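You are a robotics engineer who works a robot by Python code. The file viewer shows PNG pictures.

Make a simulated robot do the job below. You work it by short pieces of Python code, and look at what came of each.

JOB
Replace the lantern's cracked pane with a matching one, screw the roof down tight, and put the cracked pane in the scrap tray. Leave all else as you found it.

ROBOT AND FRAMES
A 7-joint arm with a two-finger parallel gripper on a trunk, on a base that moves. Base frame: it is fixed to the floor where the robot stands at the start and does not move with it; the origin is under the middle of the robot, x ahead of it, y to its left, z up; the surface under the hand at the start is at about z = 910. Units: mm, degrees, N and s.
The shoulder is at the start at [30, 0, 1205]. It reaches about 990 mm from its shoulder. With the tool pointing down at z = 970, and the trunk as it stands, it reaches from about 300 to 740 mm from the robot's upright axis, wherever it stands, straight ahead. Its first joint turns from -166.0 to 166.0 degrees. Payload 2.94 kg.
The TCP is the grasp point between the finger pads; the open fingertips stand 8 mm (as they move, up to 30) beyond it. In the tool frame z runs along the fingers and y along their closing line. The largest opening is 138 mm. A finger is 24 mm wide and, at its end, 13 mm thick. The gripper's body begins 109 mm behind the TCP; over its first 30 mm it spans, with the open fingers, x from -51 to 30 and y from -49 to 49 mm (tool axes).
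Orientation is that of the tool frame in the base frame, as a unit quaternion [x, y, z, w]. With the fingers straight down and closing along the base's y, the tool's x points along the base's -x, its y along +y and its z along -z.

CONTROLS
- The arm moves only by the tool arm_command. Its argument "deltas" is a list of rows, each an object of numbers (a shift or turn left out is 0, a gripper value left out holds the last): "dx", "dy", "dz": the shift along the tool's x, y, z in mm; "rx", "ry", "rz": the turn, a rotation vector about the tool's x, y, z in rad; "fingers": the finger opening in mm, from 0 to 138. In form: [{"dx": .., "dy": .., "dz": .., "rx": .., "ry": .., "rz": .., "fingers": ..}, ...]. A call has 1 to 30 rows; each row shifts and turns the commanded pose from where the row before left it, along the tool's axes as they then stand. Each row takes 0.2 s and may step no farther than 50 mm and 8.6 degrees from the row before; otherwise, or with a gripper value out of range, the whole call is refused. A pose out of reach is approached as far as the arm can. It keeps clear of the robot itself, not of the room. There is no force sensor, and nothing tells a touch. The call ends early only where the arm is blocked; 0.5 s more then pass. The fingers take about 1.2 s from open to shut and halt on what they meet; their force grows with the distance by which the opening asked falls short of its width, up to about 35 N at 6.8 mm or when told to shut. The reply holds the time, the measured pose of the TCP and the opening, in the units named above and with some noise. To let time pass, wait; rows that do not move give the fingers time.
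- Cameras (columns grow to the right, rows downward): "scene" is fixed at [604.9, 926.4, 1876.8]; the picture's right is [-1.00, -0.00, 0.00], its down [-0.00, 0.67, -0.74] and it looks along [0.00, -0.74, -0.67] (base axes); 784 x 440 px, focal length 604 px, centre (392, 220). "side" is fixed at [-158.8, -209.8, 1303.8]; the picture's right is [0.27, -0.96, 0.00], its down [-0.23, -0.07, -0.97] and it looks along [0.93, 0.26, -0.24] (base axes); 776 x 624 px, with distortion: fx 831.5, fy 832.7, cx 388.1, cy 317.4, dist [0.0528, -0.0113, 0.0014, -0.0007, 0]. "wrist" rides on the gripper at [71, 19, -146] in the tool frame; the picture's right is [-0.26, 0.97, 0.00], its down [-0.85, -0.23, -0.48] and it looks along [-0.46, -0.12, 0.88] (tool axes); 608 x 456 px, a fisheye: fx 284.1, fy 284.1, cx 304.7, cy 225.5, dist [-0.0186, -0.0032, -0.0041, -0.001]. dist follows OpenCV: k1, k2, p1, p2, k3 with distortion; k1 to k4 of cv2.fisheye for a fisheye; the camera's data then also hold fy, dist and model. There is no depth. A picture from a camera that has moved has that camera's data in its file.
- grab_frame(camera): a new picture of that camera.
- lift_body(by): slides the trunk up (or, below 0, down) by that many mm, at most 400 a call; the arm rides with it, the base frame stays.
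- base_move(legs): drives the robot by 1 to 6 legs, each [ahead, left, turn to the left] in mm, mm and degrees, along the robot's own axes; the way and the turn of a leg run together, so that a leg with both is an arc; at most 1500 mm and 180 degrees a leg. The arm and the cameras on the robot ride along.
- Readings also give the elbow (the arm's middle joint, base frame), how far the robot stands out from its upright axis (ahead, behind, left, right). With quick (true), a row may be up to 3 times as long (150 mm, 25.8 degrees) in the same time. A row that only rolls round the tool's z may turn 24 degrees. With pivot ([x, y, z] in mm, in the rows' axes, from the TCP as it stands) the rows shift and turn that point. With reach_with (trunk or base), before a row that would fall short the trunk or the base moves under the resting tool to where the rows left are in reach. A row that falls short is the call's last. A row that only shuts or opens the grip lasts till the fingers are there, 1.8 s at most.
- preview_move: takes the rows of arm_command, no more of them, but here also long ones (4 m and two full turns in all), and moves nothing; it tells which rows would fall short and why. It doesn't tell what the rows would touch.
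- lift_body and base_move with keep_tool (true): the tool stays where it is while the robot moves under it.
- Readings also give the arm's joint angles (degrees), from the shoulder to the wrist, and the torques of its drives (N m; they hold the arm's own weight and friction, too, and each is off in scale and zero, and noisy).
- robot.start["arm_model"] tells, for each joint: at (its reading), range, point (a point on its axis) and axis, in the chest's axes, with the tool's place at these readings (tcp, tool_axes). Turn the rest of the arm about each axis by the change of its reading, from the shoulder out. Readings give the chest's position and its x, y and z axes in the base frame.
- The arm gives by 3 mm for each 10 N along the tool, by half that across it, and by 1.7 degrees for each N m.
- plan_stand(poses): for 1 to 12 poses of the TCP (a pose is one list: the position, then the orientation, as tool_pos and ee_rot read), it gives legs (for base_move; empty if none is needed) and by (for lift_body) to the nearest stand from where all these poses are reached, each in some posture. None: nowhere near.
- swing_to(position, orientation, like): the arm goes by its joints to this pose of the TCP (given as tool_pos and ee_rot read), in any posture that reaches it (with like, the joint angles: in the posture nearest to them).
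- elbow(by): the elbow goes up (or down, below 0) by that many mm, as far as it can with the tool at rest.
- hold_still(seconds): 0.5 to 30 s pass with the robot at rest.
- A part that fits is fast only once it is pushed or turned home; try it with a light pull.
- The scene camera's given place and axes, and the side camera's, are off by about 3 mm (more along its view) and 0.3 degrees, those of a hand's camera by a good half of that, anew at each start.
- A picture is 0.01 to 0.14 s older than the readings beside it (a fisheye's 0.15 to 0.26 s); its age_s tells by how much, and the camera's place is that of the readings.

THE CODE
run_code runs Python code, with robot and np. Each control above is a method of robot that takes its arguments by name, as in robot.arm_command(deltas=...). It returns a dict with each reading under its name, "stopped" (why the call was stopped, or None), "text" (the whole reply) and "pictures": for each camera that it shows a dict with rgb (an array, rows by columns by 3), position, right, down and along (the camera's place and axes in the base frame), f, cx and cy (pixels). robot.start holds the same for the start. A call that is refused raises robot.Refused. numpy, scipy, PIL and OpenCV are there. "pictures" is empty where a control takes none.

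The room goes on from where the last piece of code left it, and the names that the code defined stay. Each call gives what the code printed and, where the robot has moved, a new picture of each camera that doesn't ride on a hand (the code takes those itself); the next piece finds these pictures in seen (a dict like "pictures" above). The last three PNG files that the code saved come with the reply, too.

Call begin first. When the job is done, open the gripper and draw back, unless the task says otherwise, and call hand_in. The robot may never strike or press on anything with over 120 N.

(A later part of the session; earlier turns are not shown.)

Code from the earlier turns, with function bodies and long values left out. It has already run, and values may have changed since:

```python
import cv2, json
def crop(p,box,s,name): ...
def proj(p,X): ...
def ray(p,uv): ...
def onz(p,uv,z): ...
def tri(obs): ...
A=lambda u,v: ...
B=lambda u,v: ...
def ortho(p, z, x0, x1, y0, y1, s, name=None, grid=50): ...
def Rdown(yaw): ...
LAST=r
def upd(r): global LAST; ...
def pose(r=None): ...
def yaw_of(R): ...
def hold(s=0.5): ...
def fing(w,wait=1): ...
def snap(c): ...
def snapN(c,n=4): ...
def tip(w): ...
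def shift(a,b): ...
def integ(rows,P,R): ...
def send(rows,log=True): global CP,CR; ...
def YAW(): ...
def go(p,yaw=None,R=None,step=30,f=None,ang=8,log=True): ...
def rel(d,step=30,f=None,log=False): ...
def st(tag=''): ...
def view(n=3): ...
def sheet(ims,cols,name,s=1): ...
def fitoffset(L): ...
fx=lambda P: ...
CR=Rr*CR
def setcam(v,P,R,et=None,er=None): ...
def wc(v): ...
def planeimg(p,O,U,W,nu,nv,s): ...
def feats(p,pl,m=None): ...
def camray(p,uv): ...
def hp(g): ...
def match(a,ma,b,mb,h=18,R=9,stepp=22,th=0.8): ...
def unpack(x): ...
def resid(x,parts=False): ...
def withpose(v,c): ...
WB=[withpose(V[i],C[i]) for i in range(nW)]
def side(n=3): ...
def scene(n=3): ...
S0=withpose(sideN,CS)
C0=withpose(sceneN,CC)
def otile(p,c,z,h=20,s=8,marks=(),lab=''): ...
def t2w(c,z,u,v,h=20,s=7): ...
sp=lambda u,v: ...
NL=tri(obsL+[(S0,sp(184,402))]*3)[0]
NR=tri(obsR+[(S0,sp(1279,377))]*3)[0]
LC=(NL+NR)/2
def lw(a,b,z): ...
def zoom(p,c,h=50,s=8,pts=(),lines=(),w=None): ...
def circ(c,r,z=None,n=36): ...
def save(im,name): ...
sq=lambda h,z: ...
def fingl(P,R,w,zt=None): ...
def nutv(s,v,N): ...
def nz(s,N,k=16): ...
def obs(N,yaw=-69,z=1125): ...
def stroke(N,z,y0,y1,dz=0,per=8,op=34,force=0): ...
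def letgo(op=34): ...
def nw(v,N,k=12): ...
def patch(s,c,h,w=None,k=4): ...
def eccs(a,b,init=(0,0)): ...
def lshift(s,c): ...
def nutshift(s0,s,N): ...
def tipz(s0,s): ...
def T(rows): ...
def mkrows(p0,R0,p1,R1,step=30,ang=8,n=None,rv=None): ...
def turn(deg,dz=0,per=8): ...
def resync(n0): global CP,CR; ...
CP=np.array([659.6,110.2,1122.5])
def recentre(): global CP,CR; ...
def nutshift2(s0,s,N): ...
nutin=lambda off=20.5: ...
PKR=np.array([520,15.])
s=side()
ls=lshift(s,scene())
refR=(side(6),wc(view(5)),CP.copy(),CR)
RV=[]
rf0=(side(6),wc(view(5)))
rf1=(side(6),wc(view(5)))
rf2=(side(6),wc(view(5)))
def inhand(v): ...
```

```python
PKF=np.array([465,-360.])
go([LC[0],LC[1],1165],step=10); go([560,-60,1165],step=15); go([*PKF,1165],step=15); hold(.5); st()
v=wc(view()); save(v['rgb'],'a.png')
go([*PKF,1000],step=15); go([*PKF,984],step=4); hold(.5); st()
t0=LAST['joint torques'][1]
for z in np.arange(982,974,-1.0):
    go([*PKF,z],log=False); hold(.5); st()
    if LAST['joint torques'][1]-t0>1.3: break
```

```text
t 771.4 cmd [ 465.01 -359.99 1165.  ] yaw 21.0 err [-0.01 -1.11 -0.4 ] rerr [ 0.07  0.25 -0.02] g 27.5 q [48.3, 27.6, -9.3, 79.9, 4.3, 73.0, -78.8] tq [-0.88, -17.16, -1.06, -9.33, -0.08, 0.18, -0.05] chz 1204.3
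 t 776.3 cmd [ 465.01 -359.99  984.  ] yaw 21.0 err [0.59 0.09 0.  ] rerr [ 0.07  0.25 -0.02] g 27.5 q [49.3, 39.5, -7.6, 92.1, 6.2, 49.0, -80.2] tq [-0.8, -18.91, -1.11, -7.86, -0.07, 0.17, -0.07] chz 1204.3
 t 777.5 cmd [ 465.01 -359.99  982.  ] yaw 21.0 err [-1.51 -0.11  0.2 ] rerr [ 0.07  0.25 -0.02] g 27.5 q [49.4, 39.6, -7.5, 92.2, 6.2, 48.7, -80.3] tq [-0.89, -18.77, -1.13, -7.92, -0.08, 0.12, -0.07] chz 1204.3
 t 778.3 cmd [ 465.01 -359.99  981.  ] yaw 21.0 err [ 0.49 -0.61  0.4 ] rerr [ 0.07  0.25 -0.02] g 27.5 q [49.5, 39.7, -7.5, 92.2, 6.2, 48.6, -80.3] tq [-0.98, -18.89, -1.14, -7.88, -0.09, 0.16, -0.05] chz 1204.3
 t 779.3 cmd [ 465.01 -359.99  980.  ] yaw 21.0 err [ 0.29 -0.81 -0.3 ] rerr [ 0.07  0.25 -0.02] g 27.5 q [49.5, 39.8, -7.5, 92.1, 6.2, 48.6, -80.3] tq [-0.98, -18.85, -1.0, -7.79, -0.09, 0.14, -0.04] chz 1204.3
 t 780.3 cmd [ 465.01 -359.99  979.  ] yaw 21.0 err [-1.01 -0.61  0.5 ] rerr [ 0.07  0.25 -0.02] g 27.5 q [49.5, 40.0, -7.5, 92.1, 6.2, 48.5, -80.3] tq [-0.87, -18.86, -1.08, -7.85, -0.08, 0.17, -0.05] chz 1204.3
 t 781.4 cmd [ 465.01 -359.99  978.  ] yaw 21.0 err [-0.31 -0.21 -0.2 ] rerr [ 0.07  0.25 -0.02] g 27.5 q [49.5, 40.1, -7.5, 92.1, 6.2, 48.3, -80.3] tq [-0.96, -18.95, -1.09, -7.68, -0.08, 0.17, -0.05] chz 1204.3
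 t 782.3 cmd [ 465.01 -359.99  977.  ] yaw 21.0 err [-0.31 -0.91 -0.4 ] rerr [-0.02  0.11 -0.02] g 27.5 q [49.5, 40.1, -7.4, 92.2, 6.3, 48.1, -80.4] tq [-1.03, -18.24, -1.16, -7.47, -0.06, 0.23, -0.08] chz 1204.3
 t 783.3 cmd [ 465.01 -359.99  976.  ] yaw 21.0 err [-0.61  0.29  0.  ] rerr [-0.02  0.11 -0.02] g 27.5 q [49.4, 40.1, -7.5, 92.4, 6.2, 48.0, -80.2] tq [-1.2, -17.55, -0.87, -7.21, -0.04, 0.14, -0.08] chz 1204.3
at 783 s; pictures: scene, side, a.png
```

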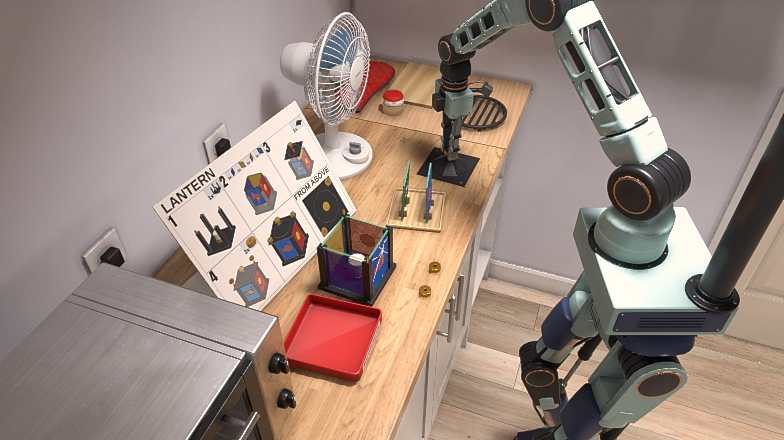

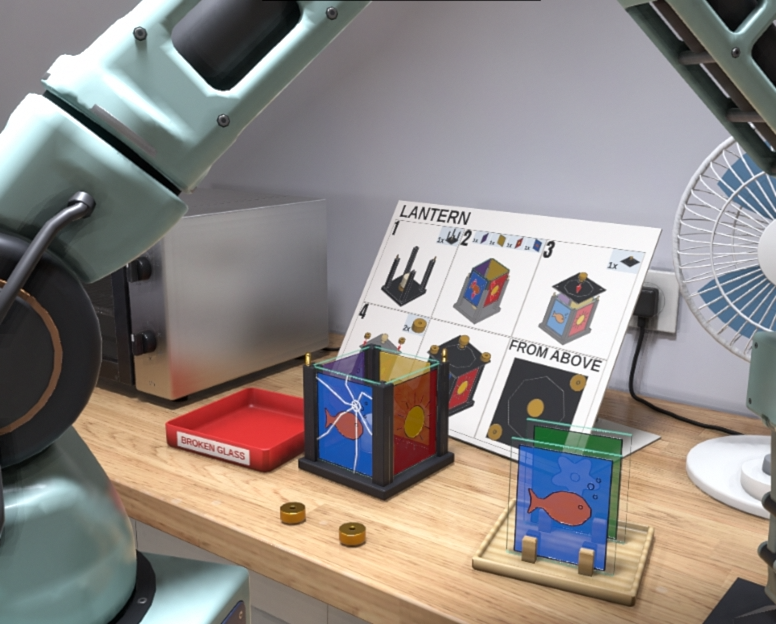

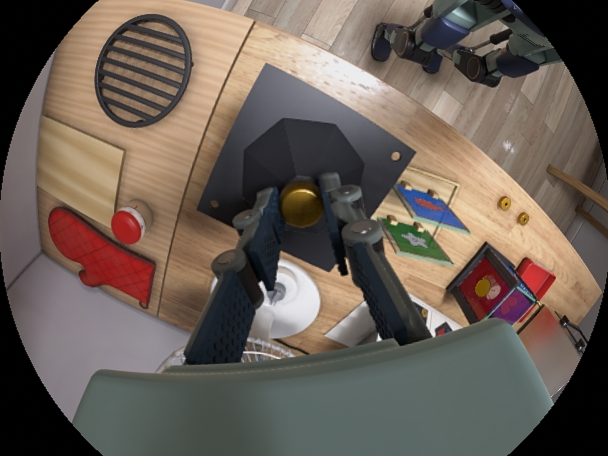

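```python
go([*PKF,976.5],log=False); pf0=wc(view()); fing(42,2); pf1=wc(view()); rel([0,0,40],step=6); go([*PKF,1170]); go([560,-60,1180],0); recentre()
fing(138)
PV=[]
for p,y in [((lw(-20,0,1085)),-24),((lw(-48,0,1085)),66),((lw(-48,0,1085)),-114),(lw(25,0,1085),-24),(lw(-48,-55,1085),-114),(lw(-48,55,1085),66)]:
    go([p[0],p[1],max(CP[2],1110)],y); go(p,y,step=10); PV.append(wc(view(5))); st()
sP=side(6); cP=scene(6)
def lortho(p,z,a0,a1,b0,b1,s,grid=10):
    O=lw(a1,b1,z); U=lw(0,-1,0)-lw(0,0,0); Wv=lw(-1,0,0)-lw(0,0,0)
    im,_=planeimg(p,O,U,Wv,b1-b0,a1-a0,s); im=im.copy(); ov=im.copy()
    if grid:
        for a in np.arange(np.ceil(a0/grid)*grid,a1,grid):
            r=int(round((a1-a)*s)); cv2.line(ov,(0,r),(im.shape[1],r),(0,255,255),1); cv2.putText(im,'%d'%a,(2,r-2),0,0.4,(255,255,0),1); cv2.putText(ov,'%d'%a,(2,r-2),0,0.4,(255,255,0),1)
        for b in np.arange(np.ceil(b0/grid)*grid,b1,grid):
            c=int(round((b1-b)*s)); cv2.line(ov,(c,0),(c,im.shape[0]),(0,255,255),1); cv2.putText(im,'%d'%b,(c+2,12),0,0.4,(255,255,0),1); cv2.putText(ov,'%d'%b,(c+2,12),0,0.4,(255,255,0),1)
        im=cv2.addWeighted(im,.8,ov,.2,0)
    return im
def gam(im,g=0.6): return (255*(im/255.)**g).astype(np.uint8)
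sheet([v['rgb'] for v in PV],3,'a.png')
sheet([gam(lortho(v,1033,-70,70,-70,70,4.3,0)) for v in PV],3,'b.png')
save(gam(zoom(sP,lw(0,0,980),85,6,w=90),.7),'c.png')
```

```text
recentre t 794.5 cmd [ 600.   60. 1220.] yaw 0.0 err [-0.1 -0.2  0.9] rerr [0.11 0.11 0.23] g 41.6 q [3.0, 10.6, 0.2, 95.0, 0.1, 74.5, -3.0] tq [-0.85, -11.56, -0.08, -8.54, -0.03, 0.14, -0.05] chz 1205.2
 t 800.6 cmd [ 669.81   48.25 1085.  ] yaw -24.0 err [0.49 0.45 0.5 ] rerr [ 0.22 -0.05 -0.01] g 137.5 q [1.5, 27.8, -3.0, 93.1, 1.9, 59.1, 18.9] tq [-1.05, -15.74, -0.42, -7.97, -0.05, 0.16, -0.05] chz 1205.2
 t 804.9 cmd [ 644.11   59.53 1085.  ] yaw 66.0 err [-1.11  2.07  0.3 ] rerr [ 0.03 -0.25  0.02] g 137.5 q [14.0, 24.5, 14.6, 99.4, -7.1, 56.8, -62.8] tq [-0.88, -14.39, 0.78, -7.74, -0.06, 0.11, -0.06] chz 1205.2
 t 812.1 cmd [ 644.11   59.53 1085.  ] yaw -114.0 err [-0.71 -0.63 -0.3 ] rerr [-0.06  0.1   0.17] g 137.5 q [-12.9, 25.2, -19.8, 99.1, 9.9, 57.4, 103.3] tq [-0.95, -14.53, -1.51, -7.68, -0.06, 0.13, -0.07] chz 1205.2
 t 816.4 cmd [ 711.     30.15 1085.  ] yaw -24.0 err [ 0.2   0.85 -0.6 ] rerr [-0.11  0.02 -0.12] g 137.5 q [3.9, 34.3, -1.8, 82.4, 1.0, 63.3, 18.2] tq [-0.96, -17.75, -0.42, -8.03, -0.05, 0.15, -0.06] chz 1205.2
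 t 820.7 cmd [ 622.02    9.25 1085.  ] yaw -114.0 err [-0.32  1.45 -0.3 ] rerr [-0.03 -0.16  0.02] g 137.5 q [-8.5, 22.9, -21.3, 102.8, 9.8, 56.0, 97.3] tq [-1.0, -13.81, -1.54, -7.66, -0.03, 0.14, -0.05] chz 1205.2
 t 827.7 cmd [ 666.35  109.88 1085.  ] yaw 66.0 err [-0.75 -0.18  1.1 ] rerr [-0.1  -0.06 -0.08] g 137.5 q [8.0, 27.9, 15.0, 94.1, -8.2, 58.9, -56.4] tq [-0.82, -15.39, 0.88, -7.77, -0.04, 0.16, -0.05] chz 1205.2
at 828 s; pictures: scene, side, a.png, b.png, c.png
```

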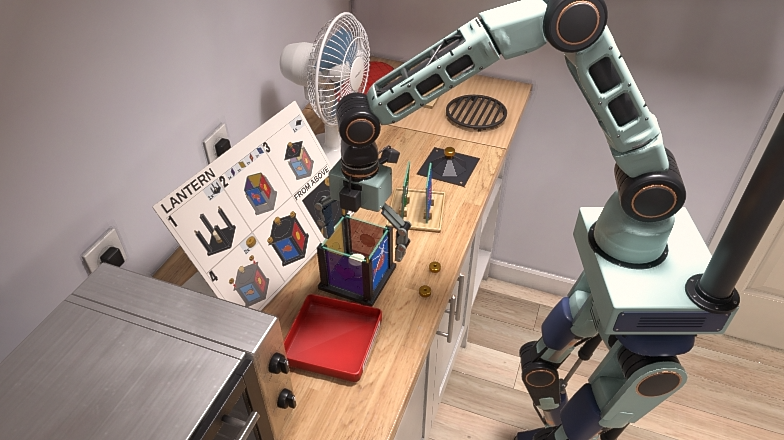

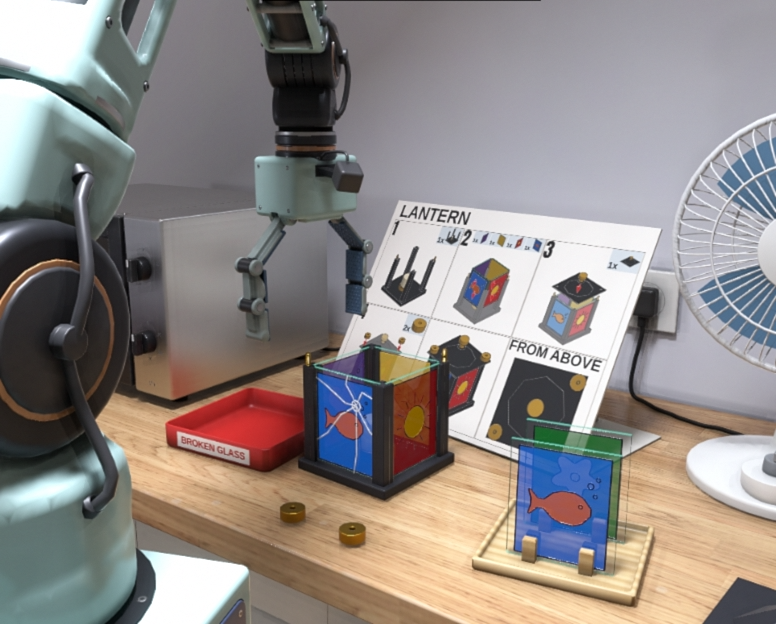

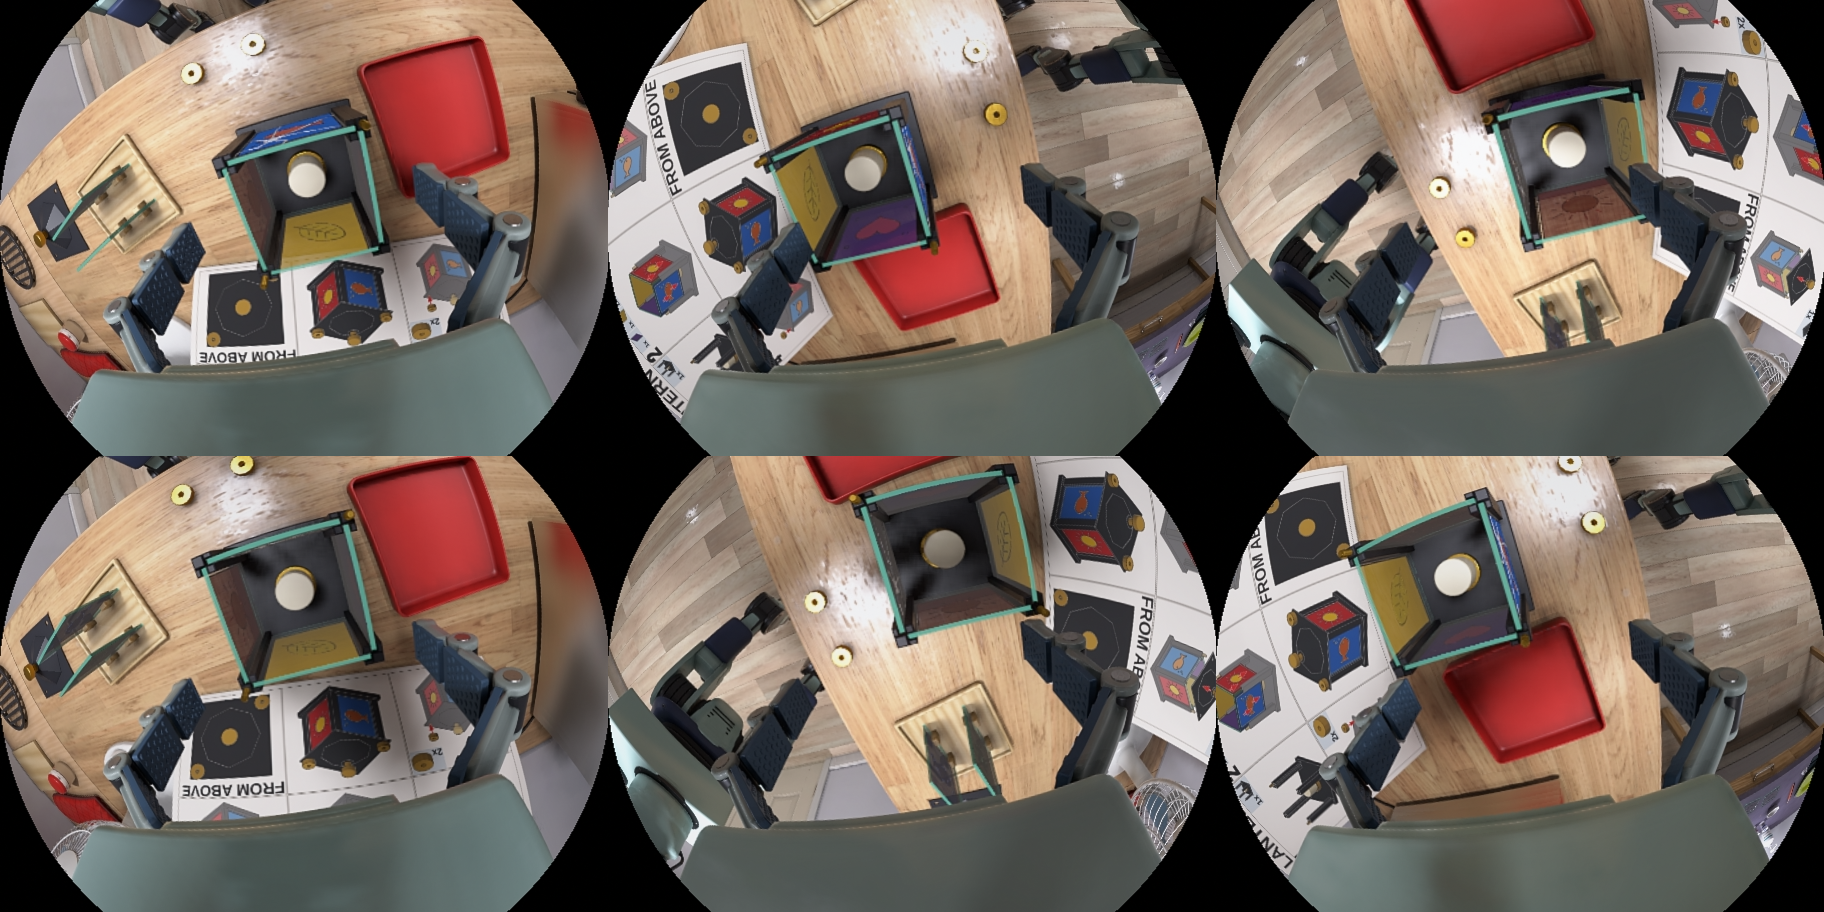

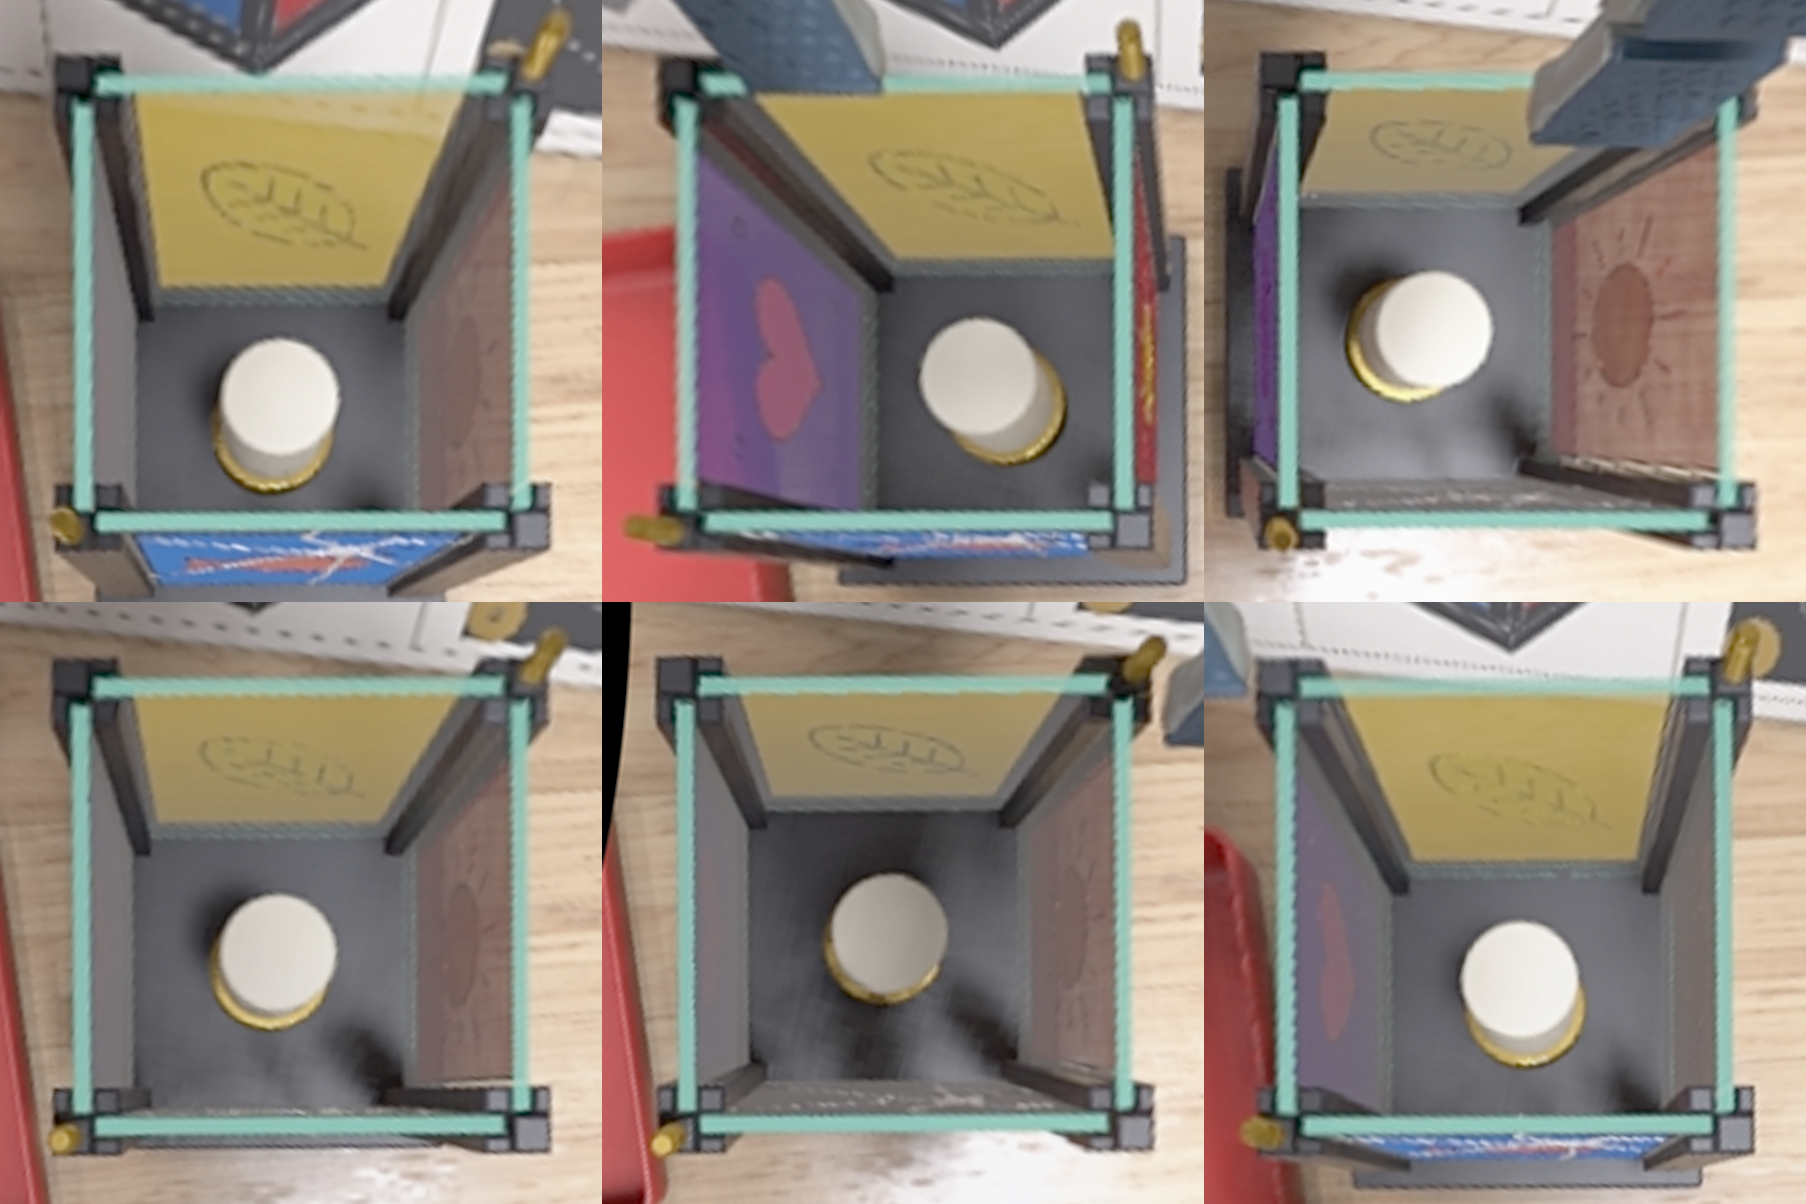

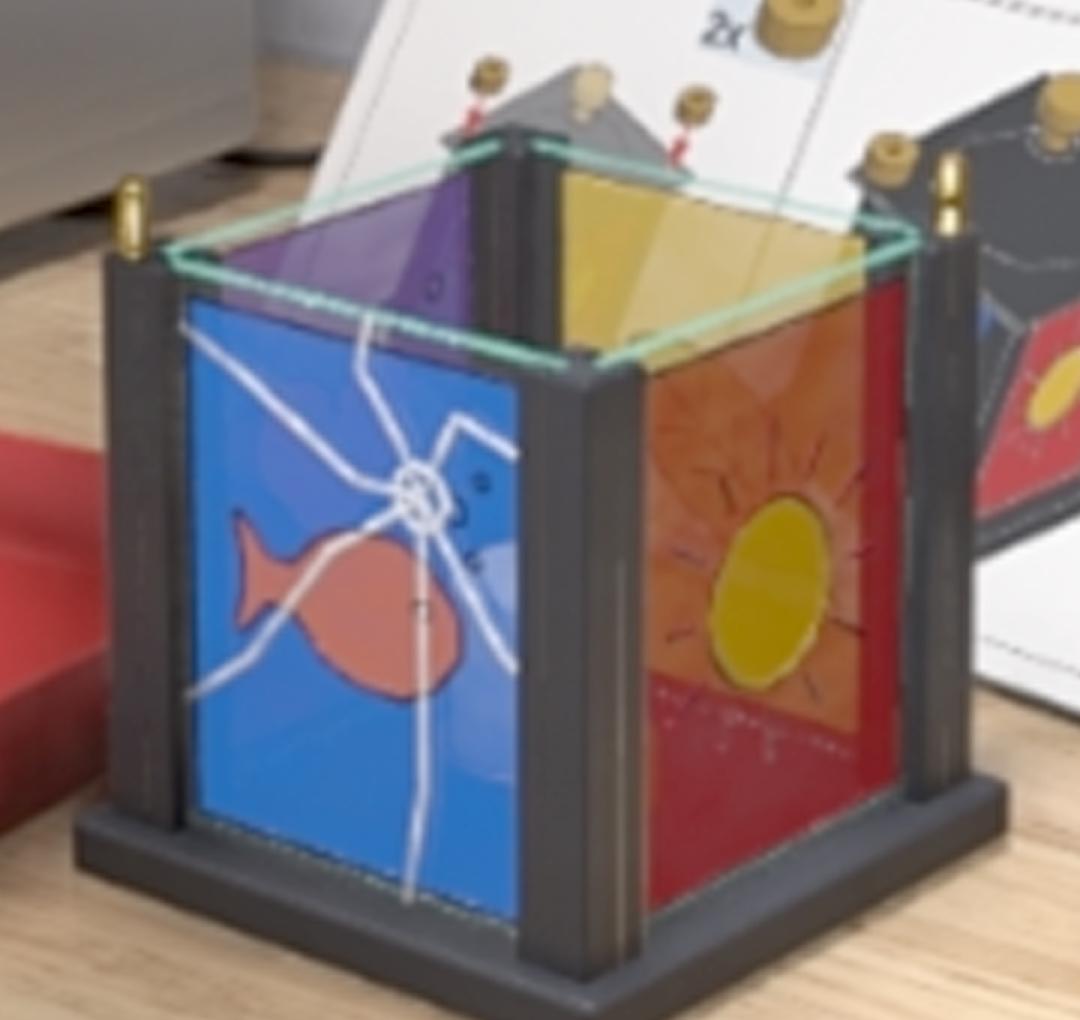

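```python
def edgefit(v,z,frame,a0,brange=(-36,36),s=6):
    # greenish top edge of a pane: centre line a(b) in the frame (function a,b,z -> world)
    O=frame(a0+8,60,z); U=frame(0,-1,0)-frame(0,0,0); Wv=frame(-1,0,0)-frame(0,0,0)
    im,_=planeimg(v,O,U,Wv,120,16,s); f=im.astype(float); g=np.clip(f[...,1]-f[...,0]-15,0,None)*(f[...,1]>f[...,2])
    aa=a0+8-np.arange(g.shape[0])/s; bb=60-np.arange(g.shape[1])/s
    sel=(bb>brange[0])&(bb<brange[1])&(g.sum(0)>0.5*np.median(g.sum(0)))
    cen=(g*aa[:,None]).sum(0)/np.maximum(g.sum(0),1e-6); k=np.polyfit(bb[sel],cen[sel],1)
    prof=g.sum(0); on=np.where(prof>0.4*np.median(prof[sel]))[0]
    return k[1],np.degrees(k[0]),bb[on[0]],bb[on[-1]],im
for z in (1031,1033):
    print(z,[tuple(np.round(edgefit(v,z,lw,-51)[:2],2).tolist()) for v in PV])
save(np.vstack([gam(lortho(v,1032.5,-62,-38,-62,62,12,0)) for v in (PV[2],PV[3],PV[4],PV[5])]),'a.png')
sheet([ortho(PV[3],935,590,850,80,340,3.2,None,20),ortho(cP,935,590,850,80,340,3.2,None,20)],2,'b.png')
print('toaster top front corner',tri([(S0,(160,221)),(C0,(277,316))]),'top back',tri([(S0,(326,200)),(C0,(103,264))]))
save(gam(zoom(S0,[720,210,960],70,7,w=110),.8),'c.png')
```

```text
1031 [(-50.67, -0.09), (-50.78, -0.2), (-51.03, 0.02), (-51.72, -0.3), (-51.3, -0.25), (-51.22, -0.25)]
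1033 [(-51.05, -0.09), (-50.97, -0.21), (-50.78, 0.03), (-51.64, -0.3), (-51.05, -0.25), (-51.4, -0.25)]
toaster top front corner (array([ 782.4 ,  353.92, 1167.1 ]), array([ 0.5, -0.4,  0.4,  0.7])) top back (array([1085.58,  241.43, 1166.08]), array([-0.5,  0.6, -0.3, -0.8]))
at 828 s; pictures: a.png, b.png, c.png
```

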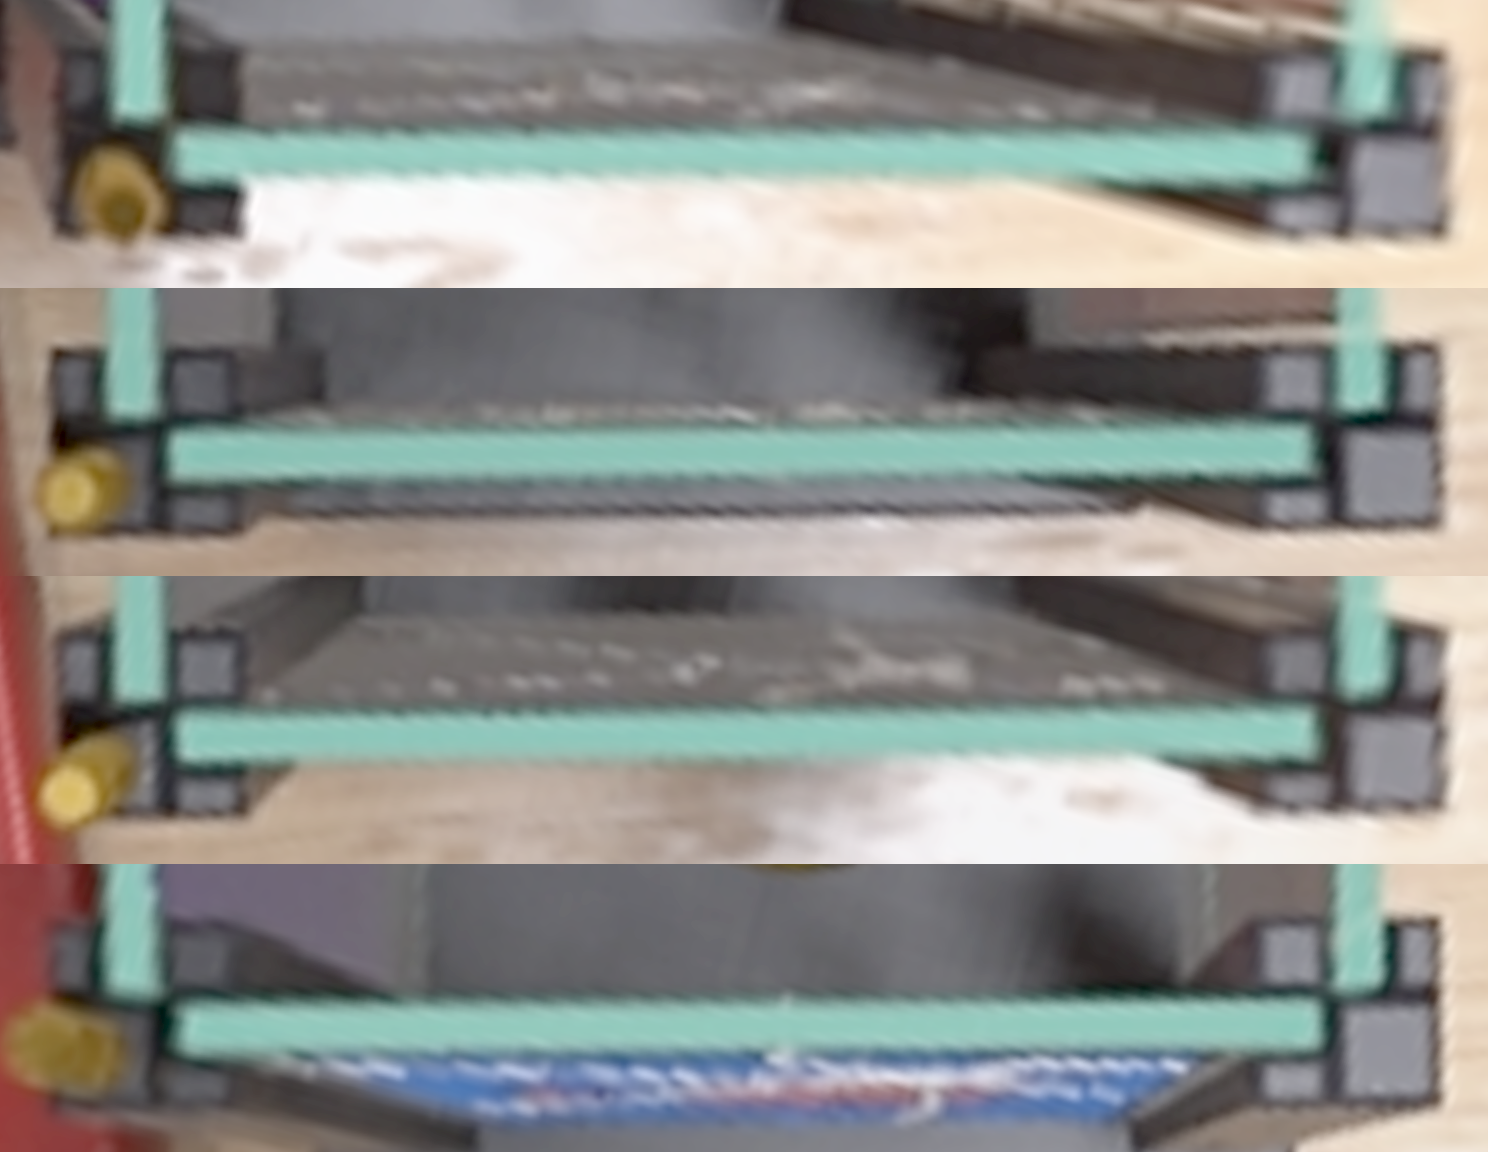

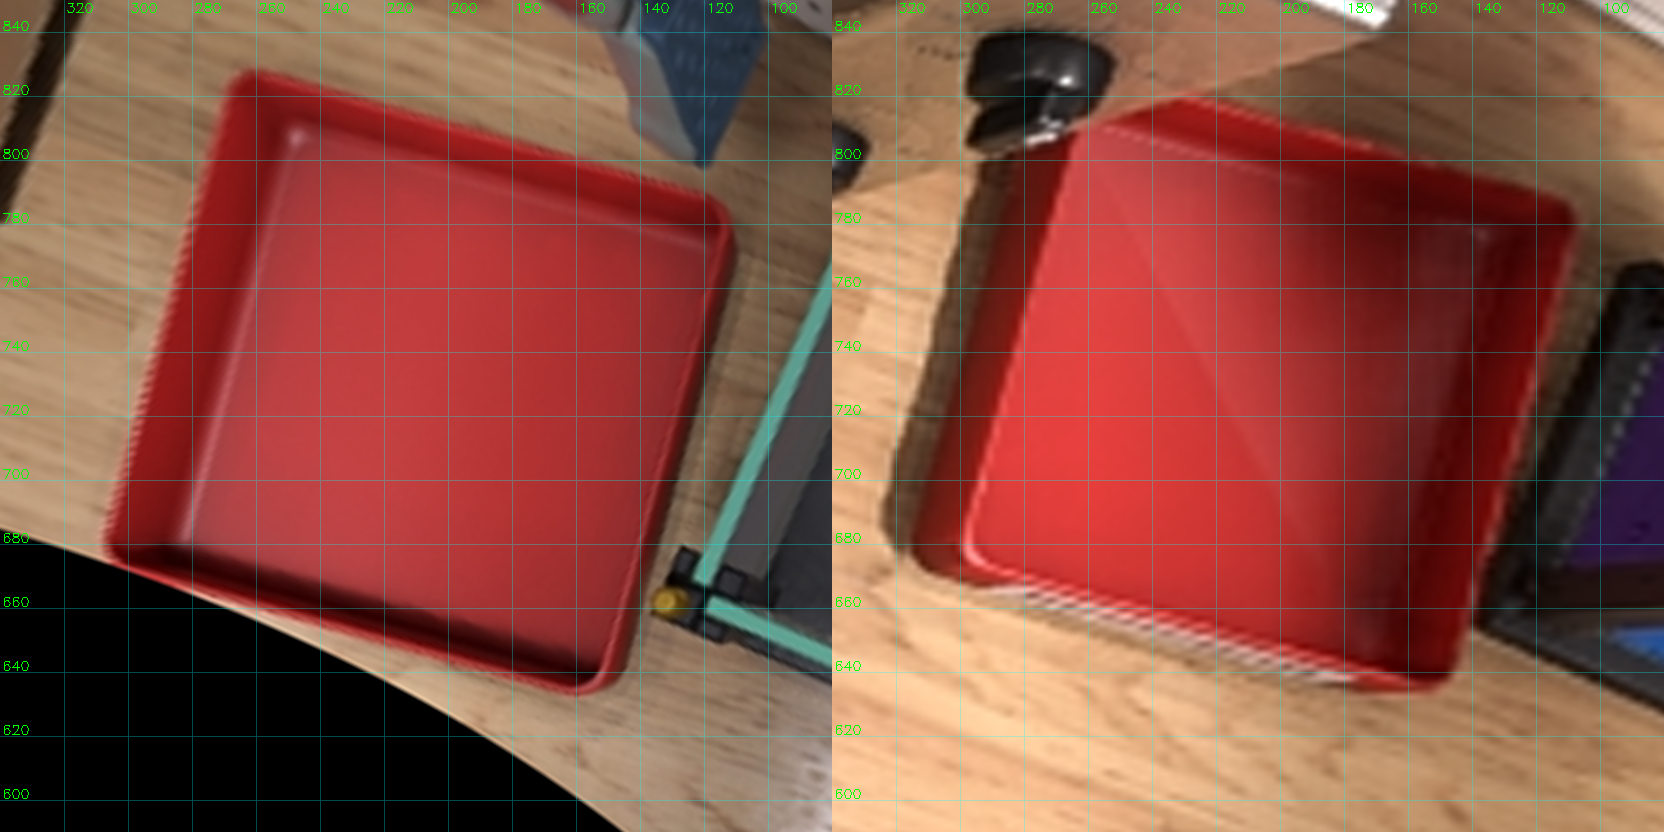

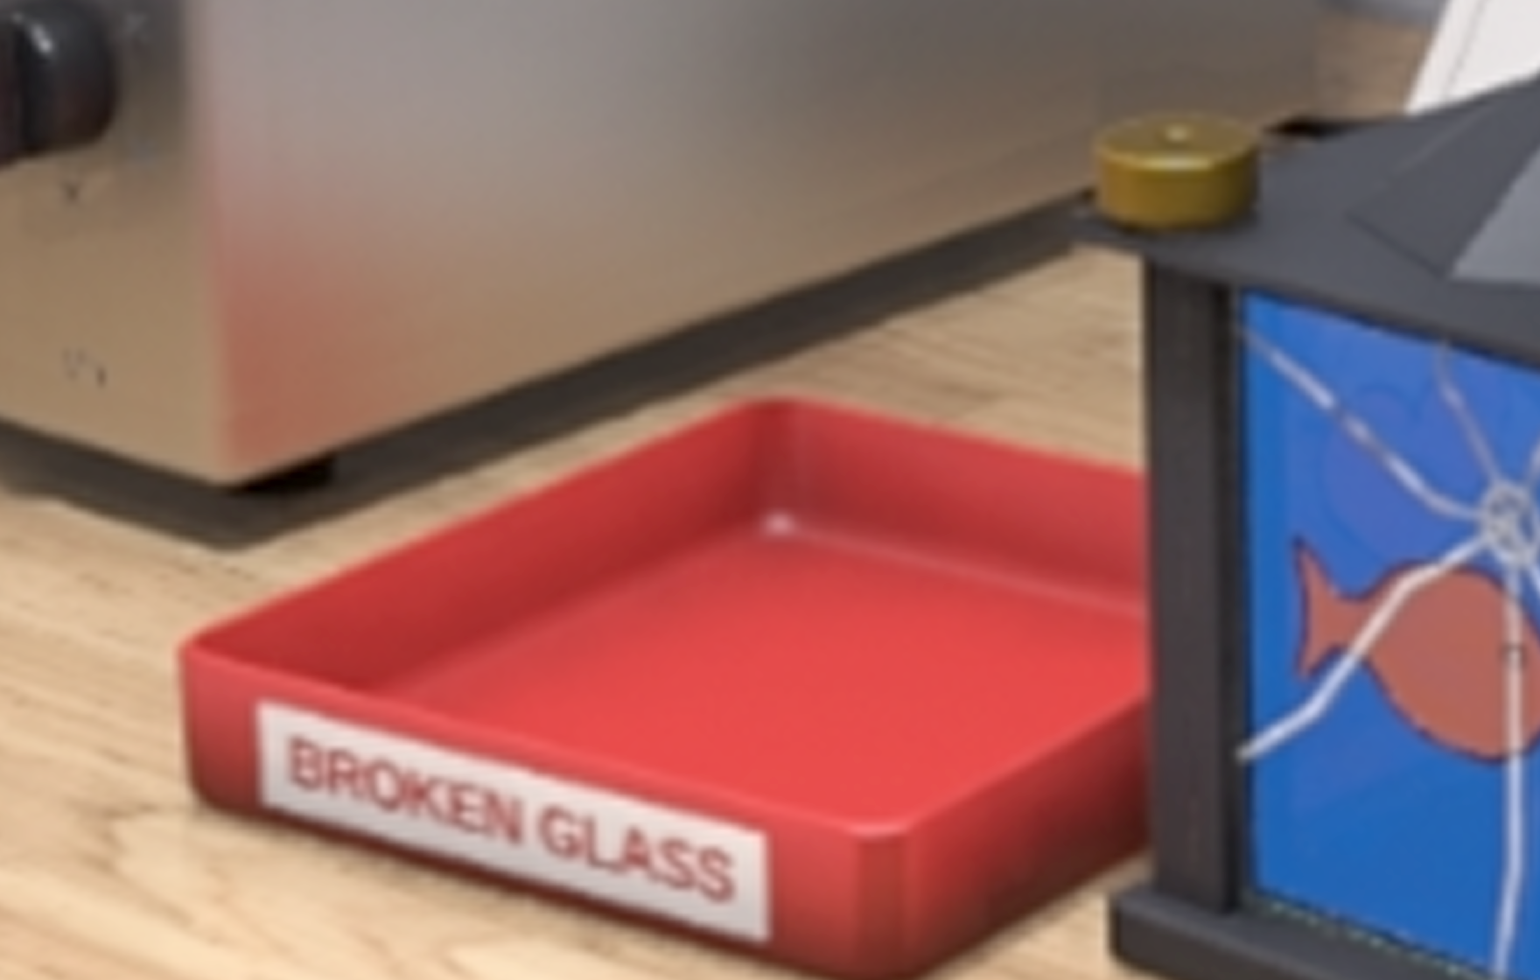

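```python
YP=66.4; PG=lw(-51.15,0,1036)
go([CP[0],CP[1],1130]); go([PG[0],PG[1],1130],YP,f=20); hold(1); go([PG[0],PG[1],1070],YP,step=10); hold(.5); st()
a=(side(),wc(view()))
go(PG,YP,step=4); hold(.5); st()
fing(9,1); fing(0,3); st('pane')
pg0=(side(6),wc(view(5)),scene(6))
for dz in (3,5,12):
    rel([0,0,dz],step=2); hold(.5); st('lift')
pg1=(side(6),wc(view(5))); print(lshift(pg1[0],scene()))
sheet([inhand(q[1]) for q in (a,pg1)],2,'a.png')
sheet([gam(zoom(q[0],lw(-20,0,1000),100,4,w=100),.8) for q in (pg0,pg1)],2,'b.png')
```

```text
t 832.7 cmd [ 641.24   60.85 1070.  ] yaw 66.4 err [ 0.26  0.35 -2.  ] rerr [ 0.19  0.13 -0.07] g 20.1 q [13.4, 25.6, 13.9, 100.5, -7.1, 54.9, -63.1] tq [-0.98, -14.86, 0.75, -7.56, -0.07, 0.14, -0.05] chz 1205.2
 t 835.7 cmd [ 641.24   60.85 1036.  ] yaw 66.4 err [ 0.66 -0.05 -0.4 ] rerr [ 0.16 -0.03 -0.07] g 20.1 q [13.0, 28.3, 13.4, 102.5, -8.0, 50.3, -62.4] tq [-0.86, -14.98, 0.77, -7.11, -0.04, 0.15, -0.05] chz 1205.2
pane t 837.9 cmd [ 641.24   60.85 1036.  ] yaw 66.4 err [ 0.66 -0.05 -0.4 ] rerr [ 0.16 -0.03 -0.07] g 4.2 q [13.0, 28.3, 13.4, 102.5, -8.0, 50.2, -62.4] tq [-0.95, -15.01, 0.83, -7.37, -0.07, 0.17, -0.06] chz 1205.2
lift t 839.6 cmd [ 641.24   60.85 1039.  ] yaw 66.4 err [-1.44  0.05 -1.5 ] rerr [ 0.16 -0.03 -0.07] g 4.2 q [13.0, 28.1, 13.4, 102.4, -8.0, 50.5, -62.4] tq [-0.95, -15.06, 0.77, -7.54, -0.07, 0.13, -0.07] chz 1205.2
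lift t 840.9 cmd [ 641.24   60.85 1044.  ] yaw 66.4 err [-0.44 -0.15 -0.4 ] rerr [ 0.16 -0.03 -0.07] g 4.2 q [13.1, 27.6, 13.5, 102.1, -7.8, 51.3, -62.6] tq [-0.93, -14.93, 0.74, -7.61, -0.08, 0.15, -0.05] chz 1205.2
lift t 842.9 cmd [ 641.24   60.85 1056.  ] yaw 66.4 err [-0.84 -0.45 -0.9 ] rerr [ 0.16 -0.03 -0.07] g 4.2 q [13.3, 26.6, 13.7, 101.4, -7.5, 53.0, -62.8] tq [-0.97, -14.79, 0.76, -7.52, -0.07, 0.14, -0.05] chz 1205.2
[ -0.13 -17.37   0.13  -0.29   0.24   0.01  -0.27  -6.17]
at 843 s; pictures: scene, side, a.png, b.png
```

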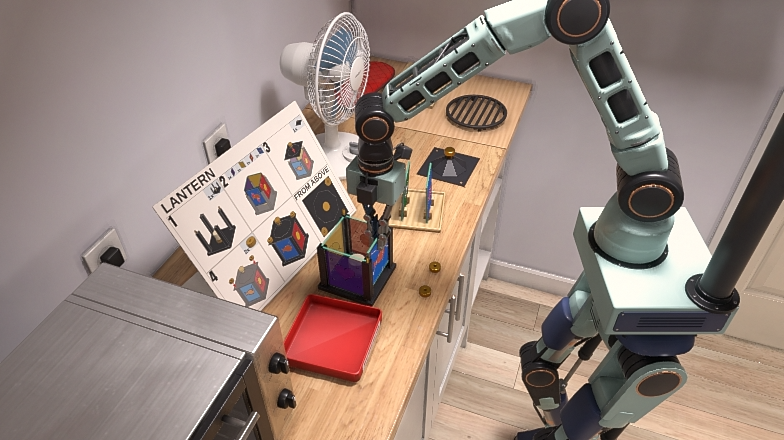

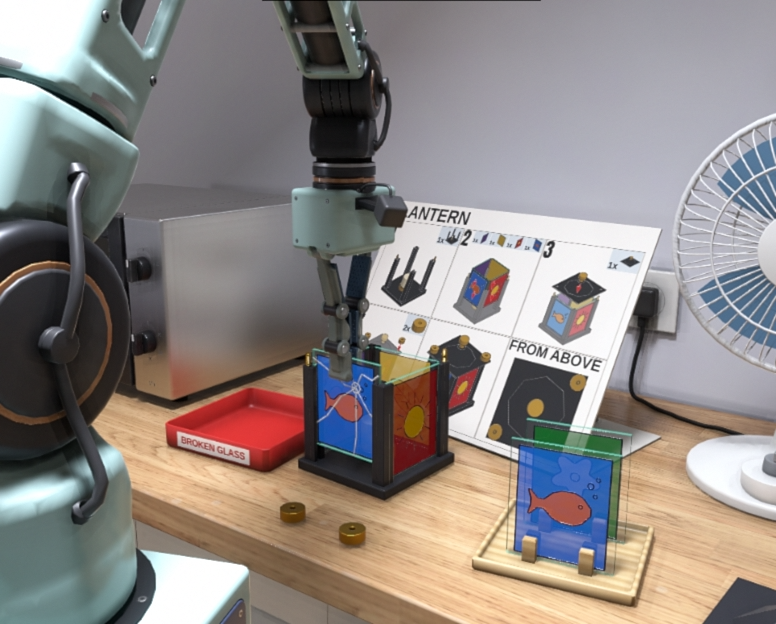

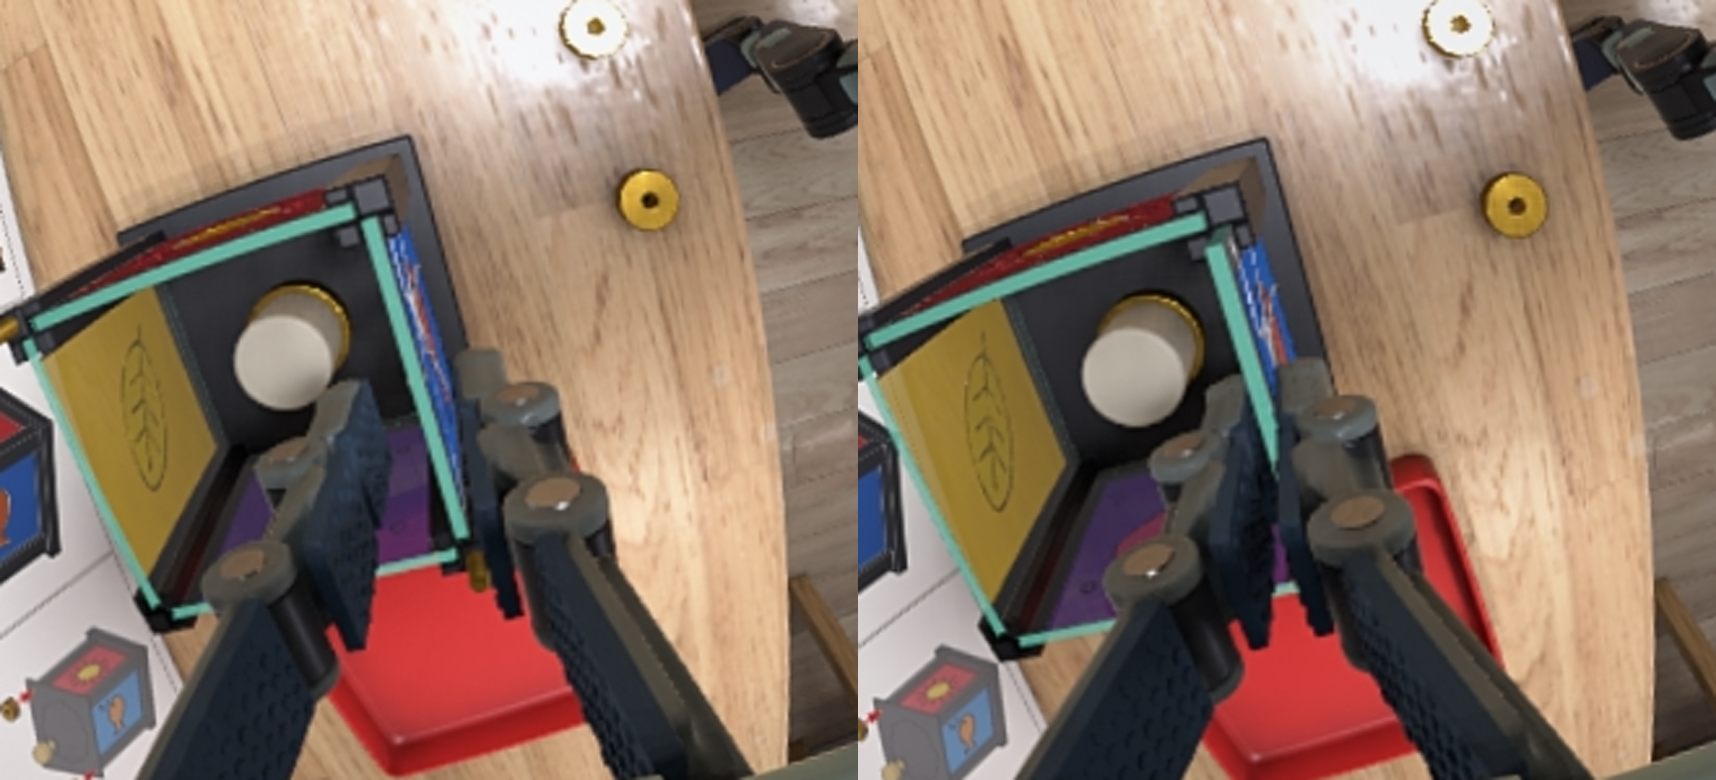

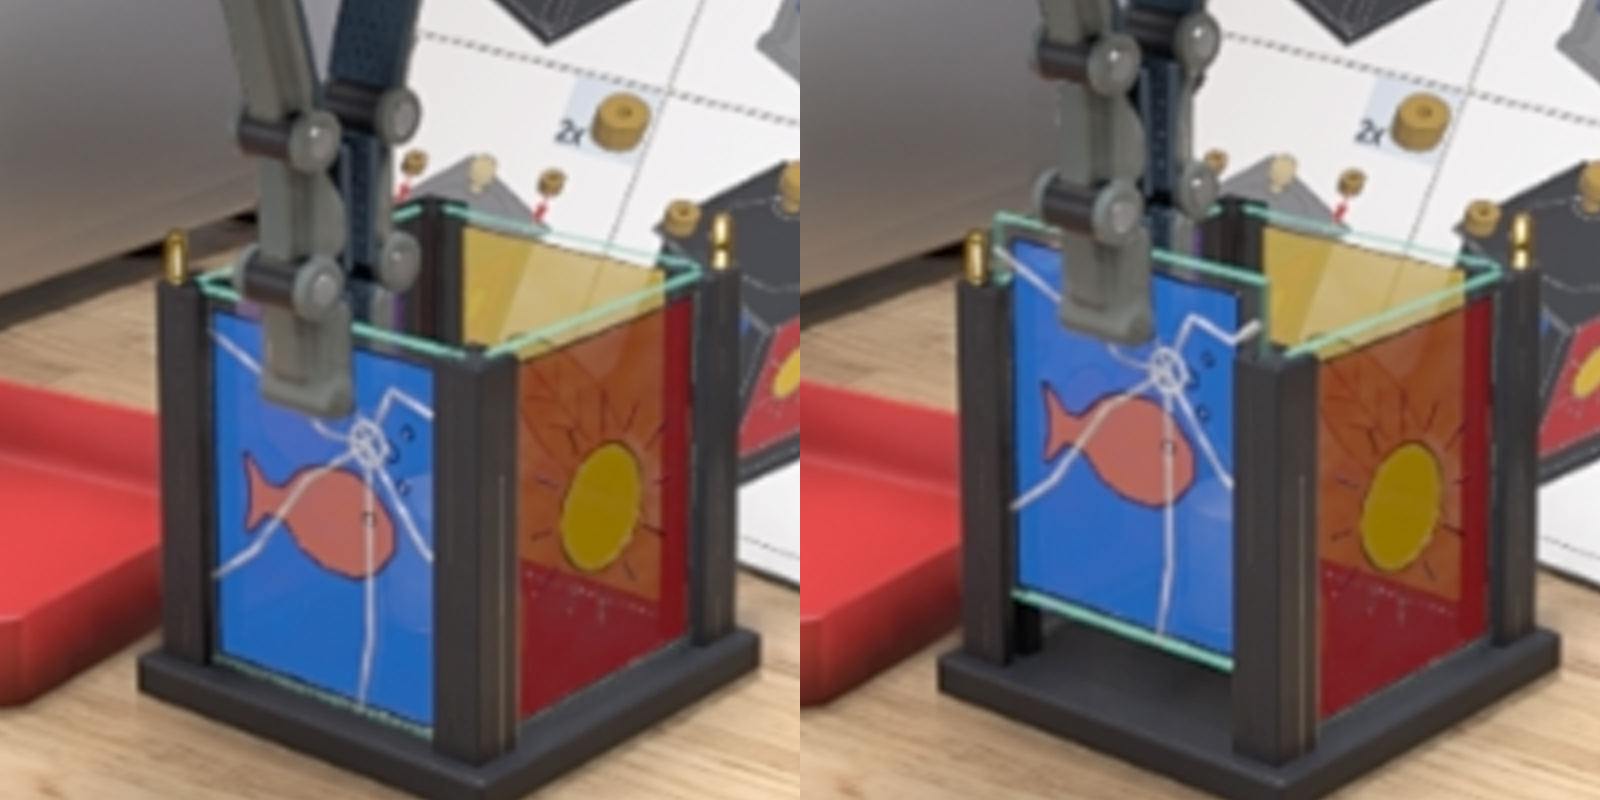

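```python
REF={}
for z in (1100,1135,1152,1170):
    go([PG[0],PG[1],z],step=4,log=False); hold(.5); st(); REF[z]=(side(6),wc(view(5)),scene(6))
def panel(P,R,top=3,bot=113,hw=47.5,xo=0):
    return [[P+R.apply(q) for q in [(hw+xo,y,top),(-hw+xo,y,top),(-hw+xo,y,bot),(hw+xo,y,bot),(hw+xo,y,top)]] for y in (2,)]
q=REF[1170]
sheet([gam(zoom(q[0],lw(-51,0,1090),90,5,w=70,lines=panel(CP,CR)),.8),gam(zoom(q[2],lw(-51,0,1090),56.25,8,w=43.75,lines=panel(CP,CR)),.8)],2,'a.png')
sheet([inhand(REF[z][1]) for z in (1152,1170)],2,'b.png')
TC=np.array([730,208.]); TA=-15
def tw(a,b,z):
    t=np.radians(TA); return np.array([TC[0]+a*np.cos(t)-b*np.sin(t),TC[1]+a*np.sin(t)+b*np.cos(t),z])
tsq=lambda h,z:[tw(h,h,z),tw(h,-h,z),tw(-h,-h,z),tw(-h,h,z),tw(h,h,z)]
L=[tsq(81,939),tsq(76,914)]
sheet([zoom(S0,tw(0,0,925),50,6,w=100,lines=L)[:600,:900],zoom(PV[3],tw(0,0,925),100,3,w=150,lines=L),zoom(C0,tw(0,0,925),50,6,w=75,lines=L),zoom(PV[5],tw(0,0,925),100,3,w=150,lines=L)],2,'c.png')
```

```text
t 846.6 cmd [ 641.24   60.85 1100.  ] yaw 66.4 err [ 0.16  1.05 -0.5 ] rerr [ 0.16 -0.03 -0.07] g 4.2 q [13.7, 23.3, 14.3, 98.5, -6.4, 59.1, -63.6] tq [-0.86, -14.38, 0.68, -8.12, -0.06, 0.13, -0.05] chz 1205.2
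 t 849.7 cmd [ 641.24   60.85 1135.  ] yaw 66.4 err [ 0.46  0.05 -1.9 ] rerr [ 0.16 -0.03 -0.07] g 4.2 q [13.9, 21.1, 14.6, 95.7, -5.6, 64.0, -64.2] tq [-0.92, -14.0, 0.48, -8.25, -0.07, 0.13, -0.06] chz 1205.2
 t 852.1 cmd [ 641.24   60.85 1152.  ] yaw 66.4 err [ 0.26 -0.25 -0.9 ] rerr [ 0.16 -0.03 -0.07] g 4.2 q [14.0, 20.2, 14.7, 93.9, -5.3, 66.7, -64.5] tq [-0.99, -13.84, 0.54, -8.41, -0.07, 0.12, -0.07] chz 1205.2
 t 854.3 cmd [ 641.24   60.85 1170.  ] yaw 66.4 err [0.46 0.35 0.3 ] rerr [ 0.16 -0.03 -0.07] g 4.2 q [14.1, 19.3, 14.8, 92.1, -5.0, 69.4, -64.7] tq [-0.91, -13.62, 0.48, -8.53, -0.1, 0.14, -0.05] chz 1205.2
at 855 s; pictures: scene, side, a.png, b.png, c.png
```

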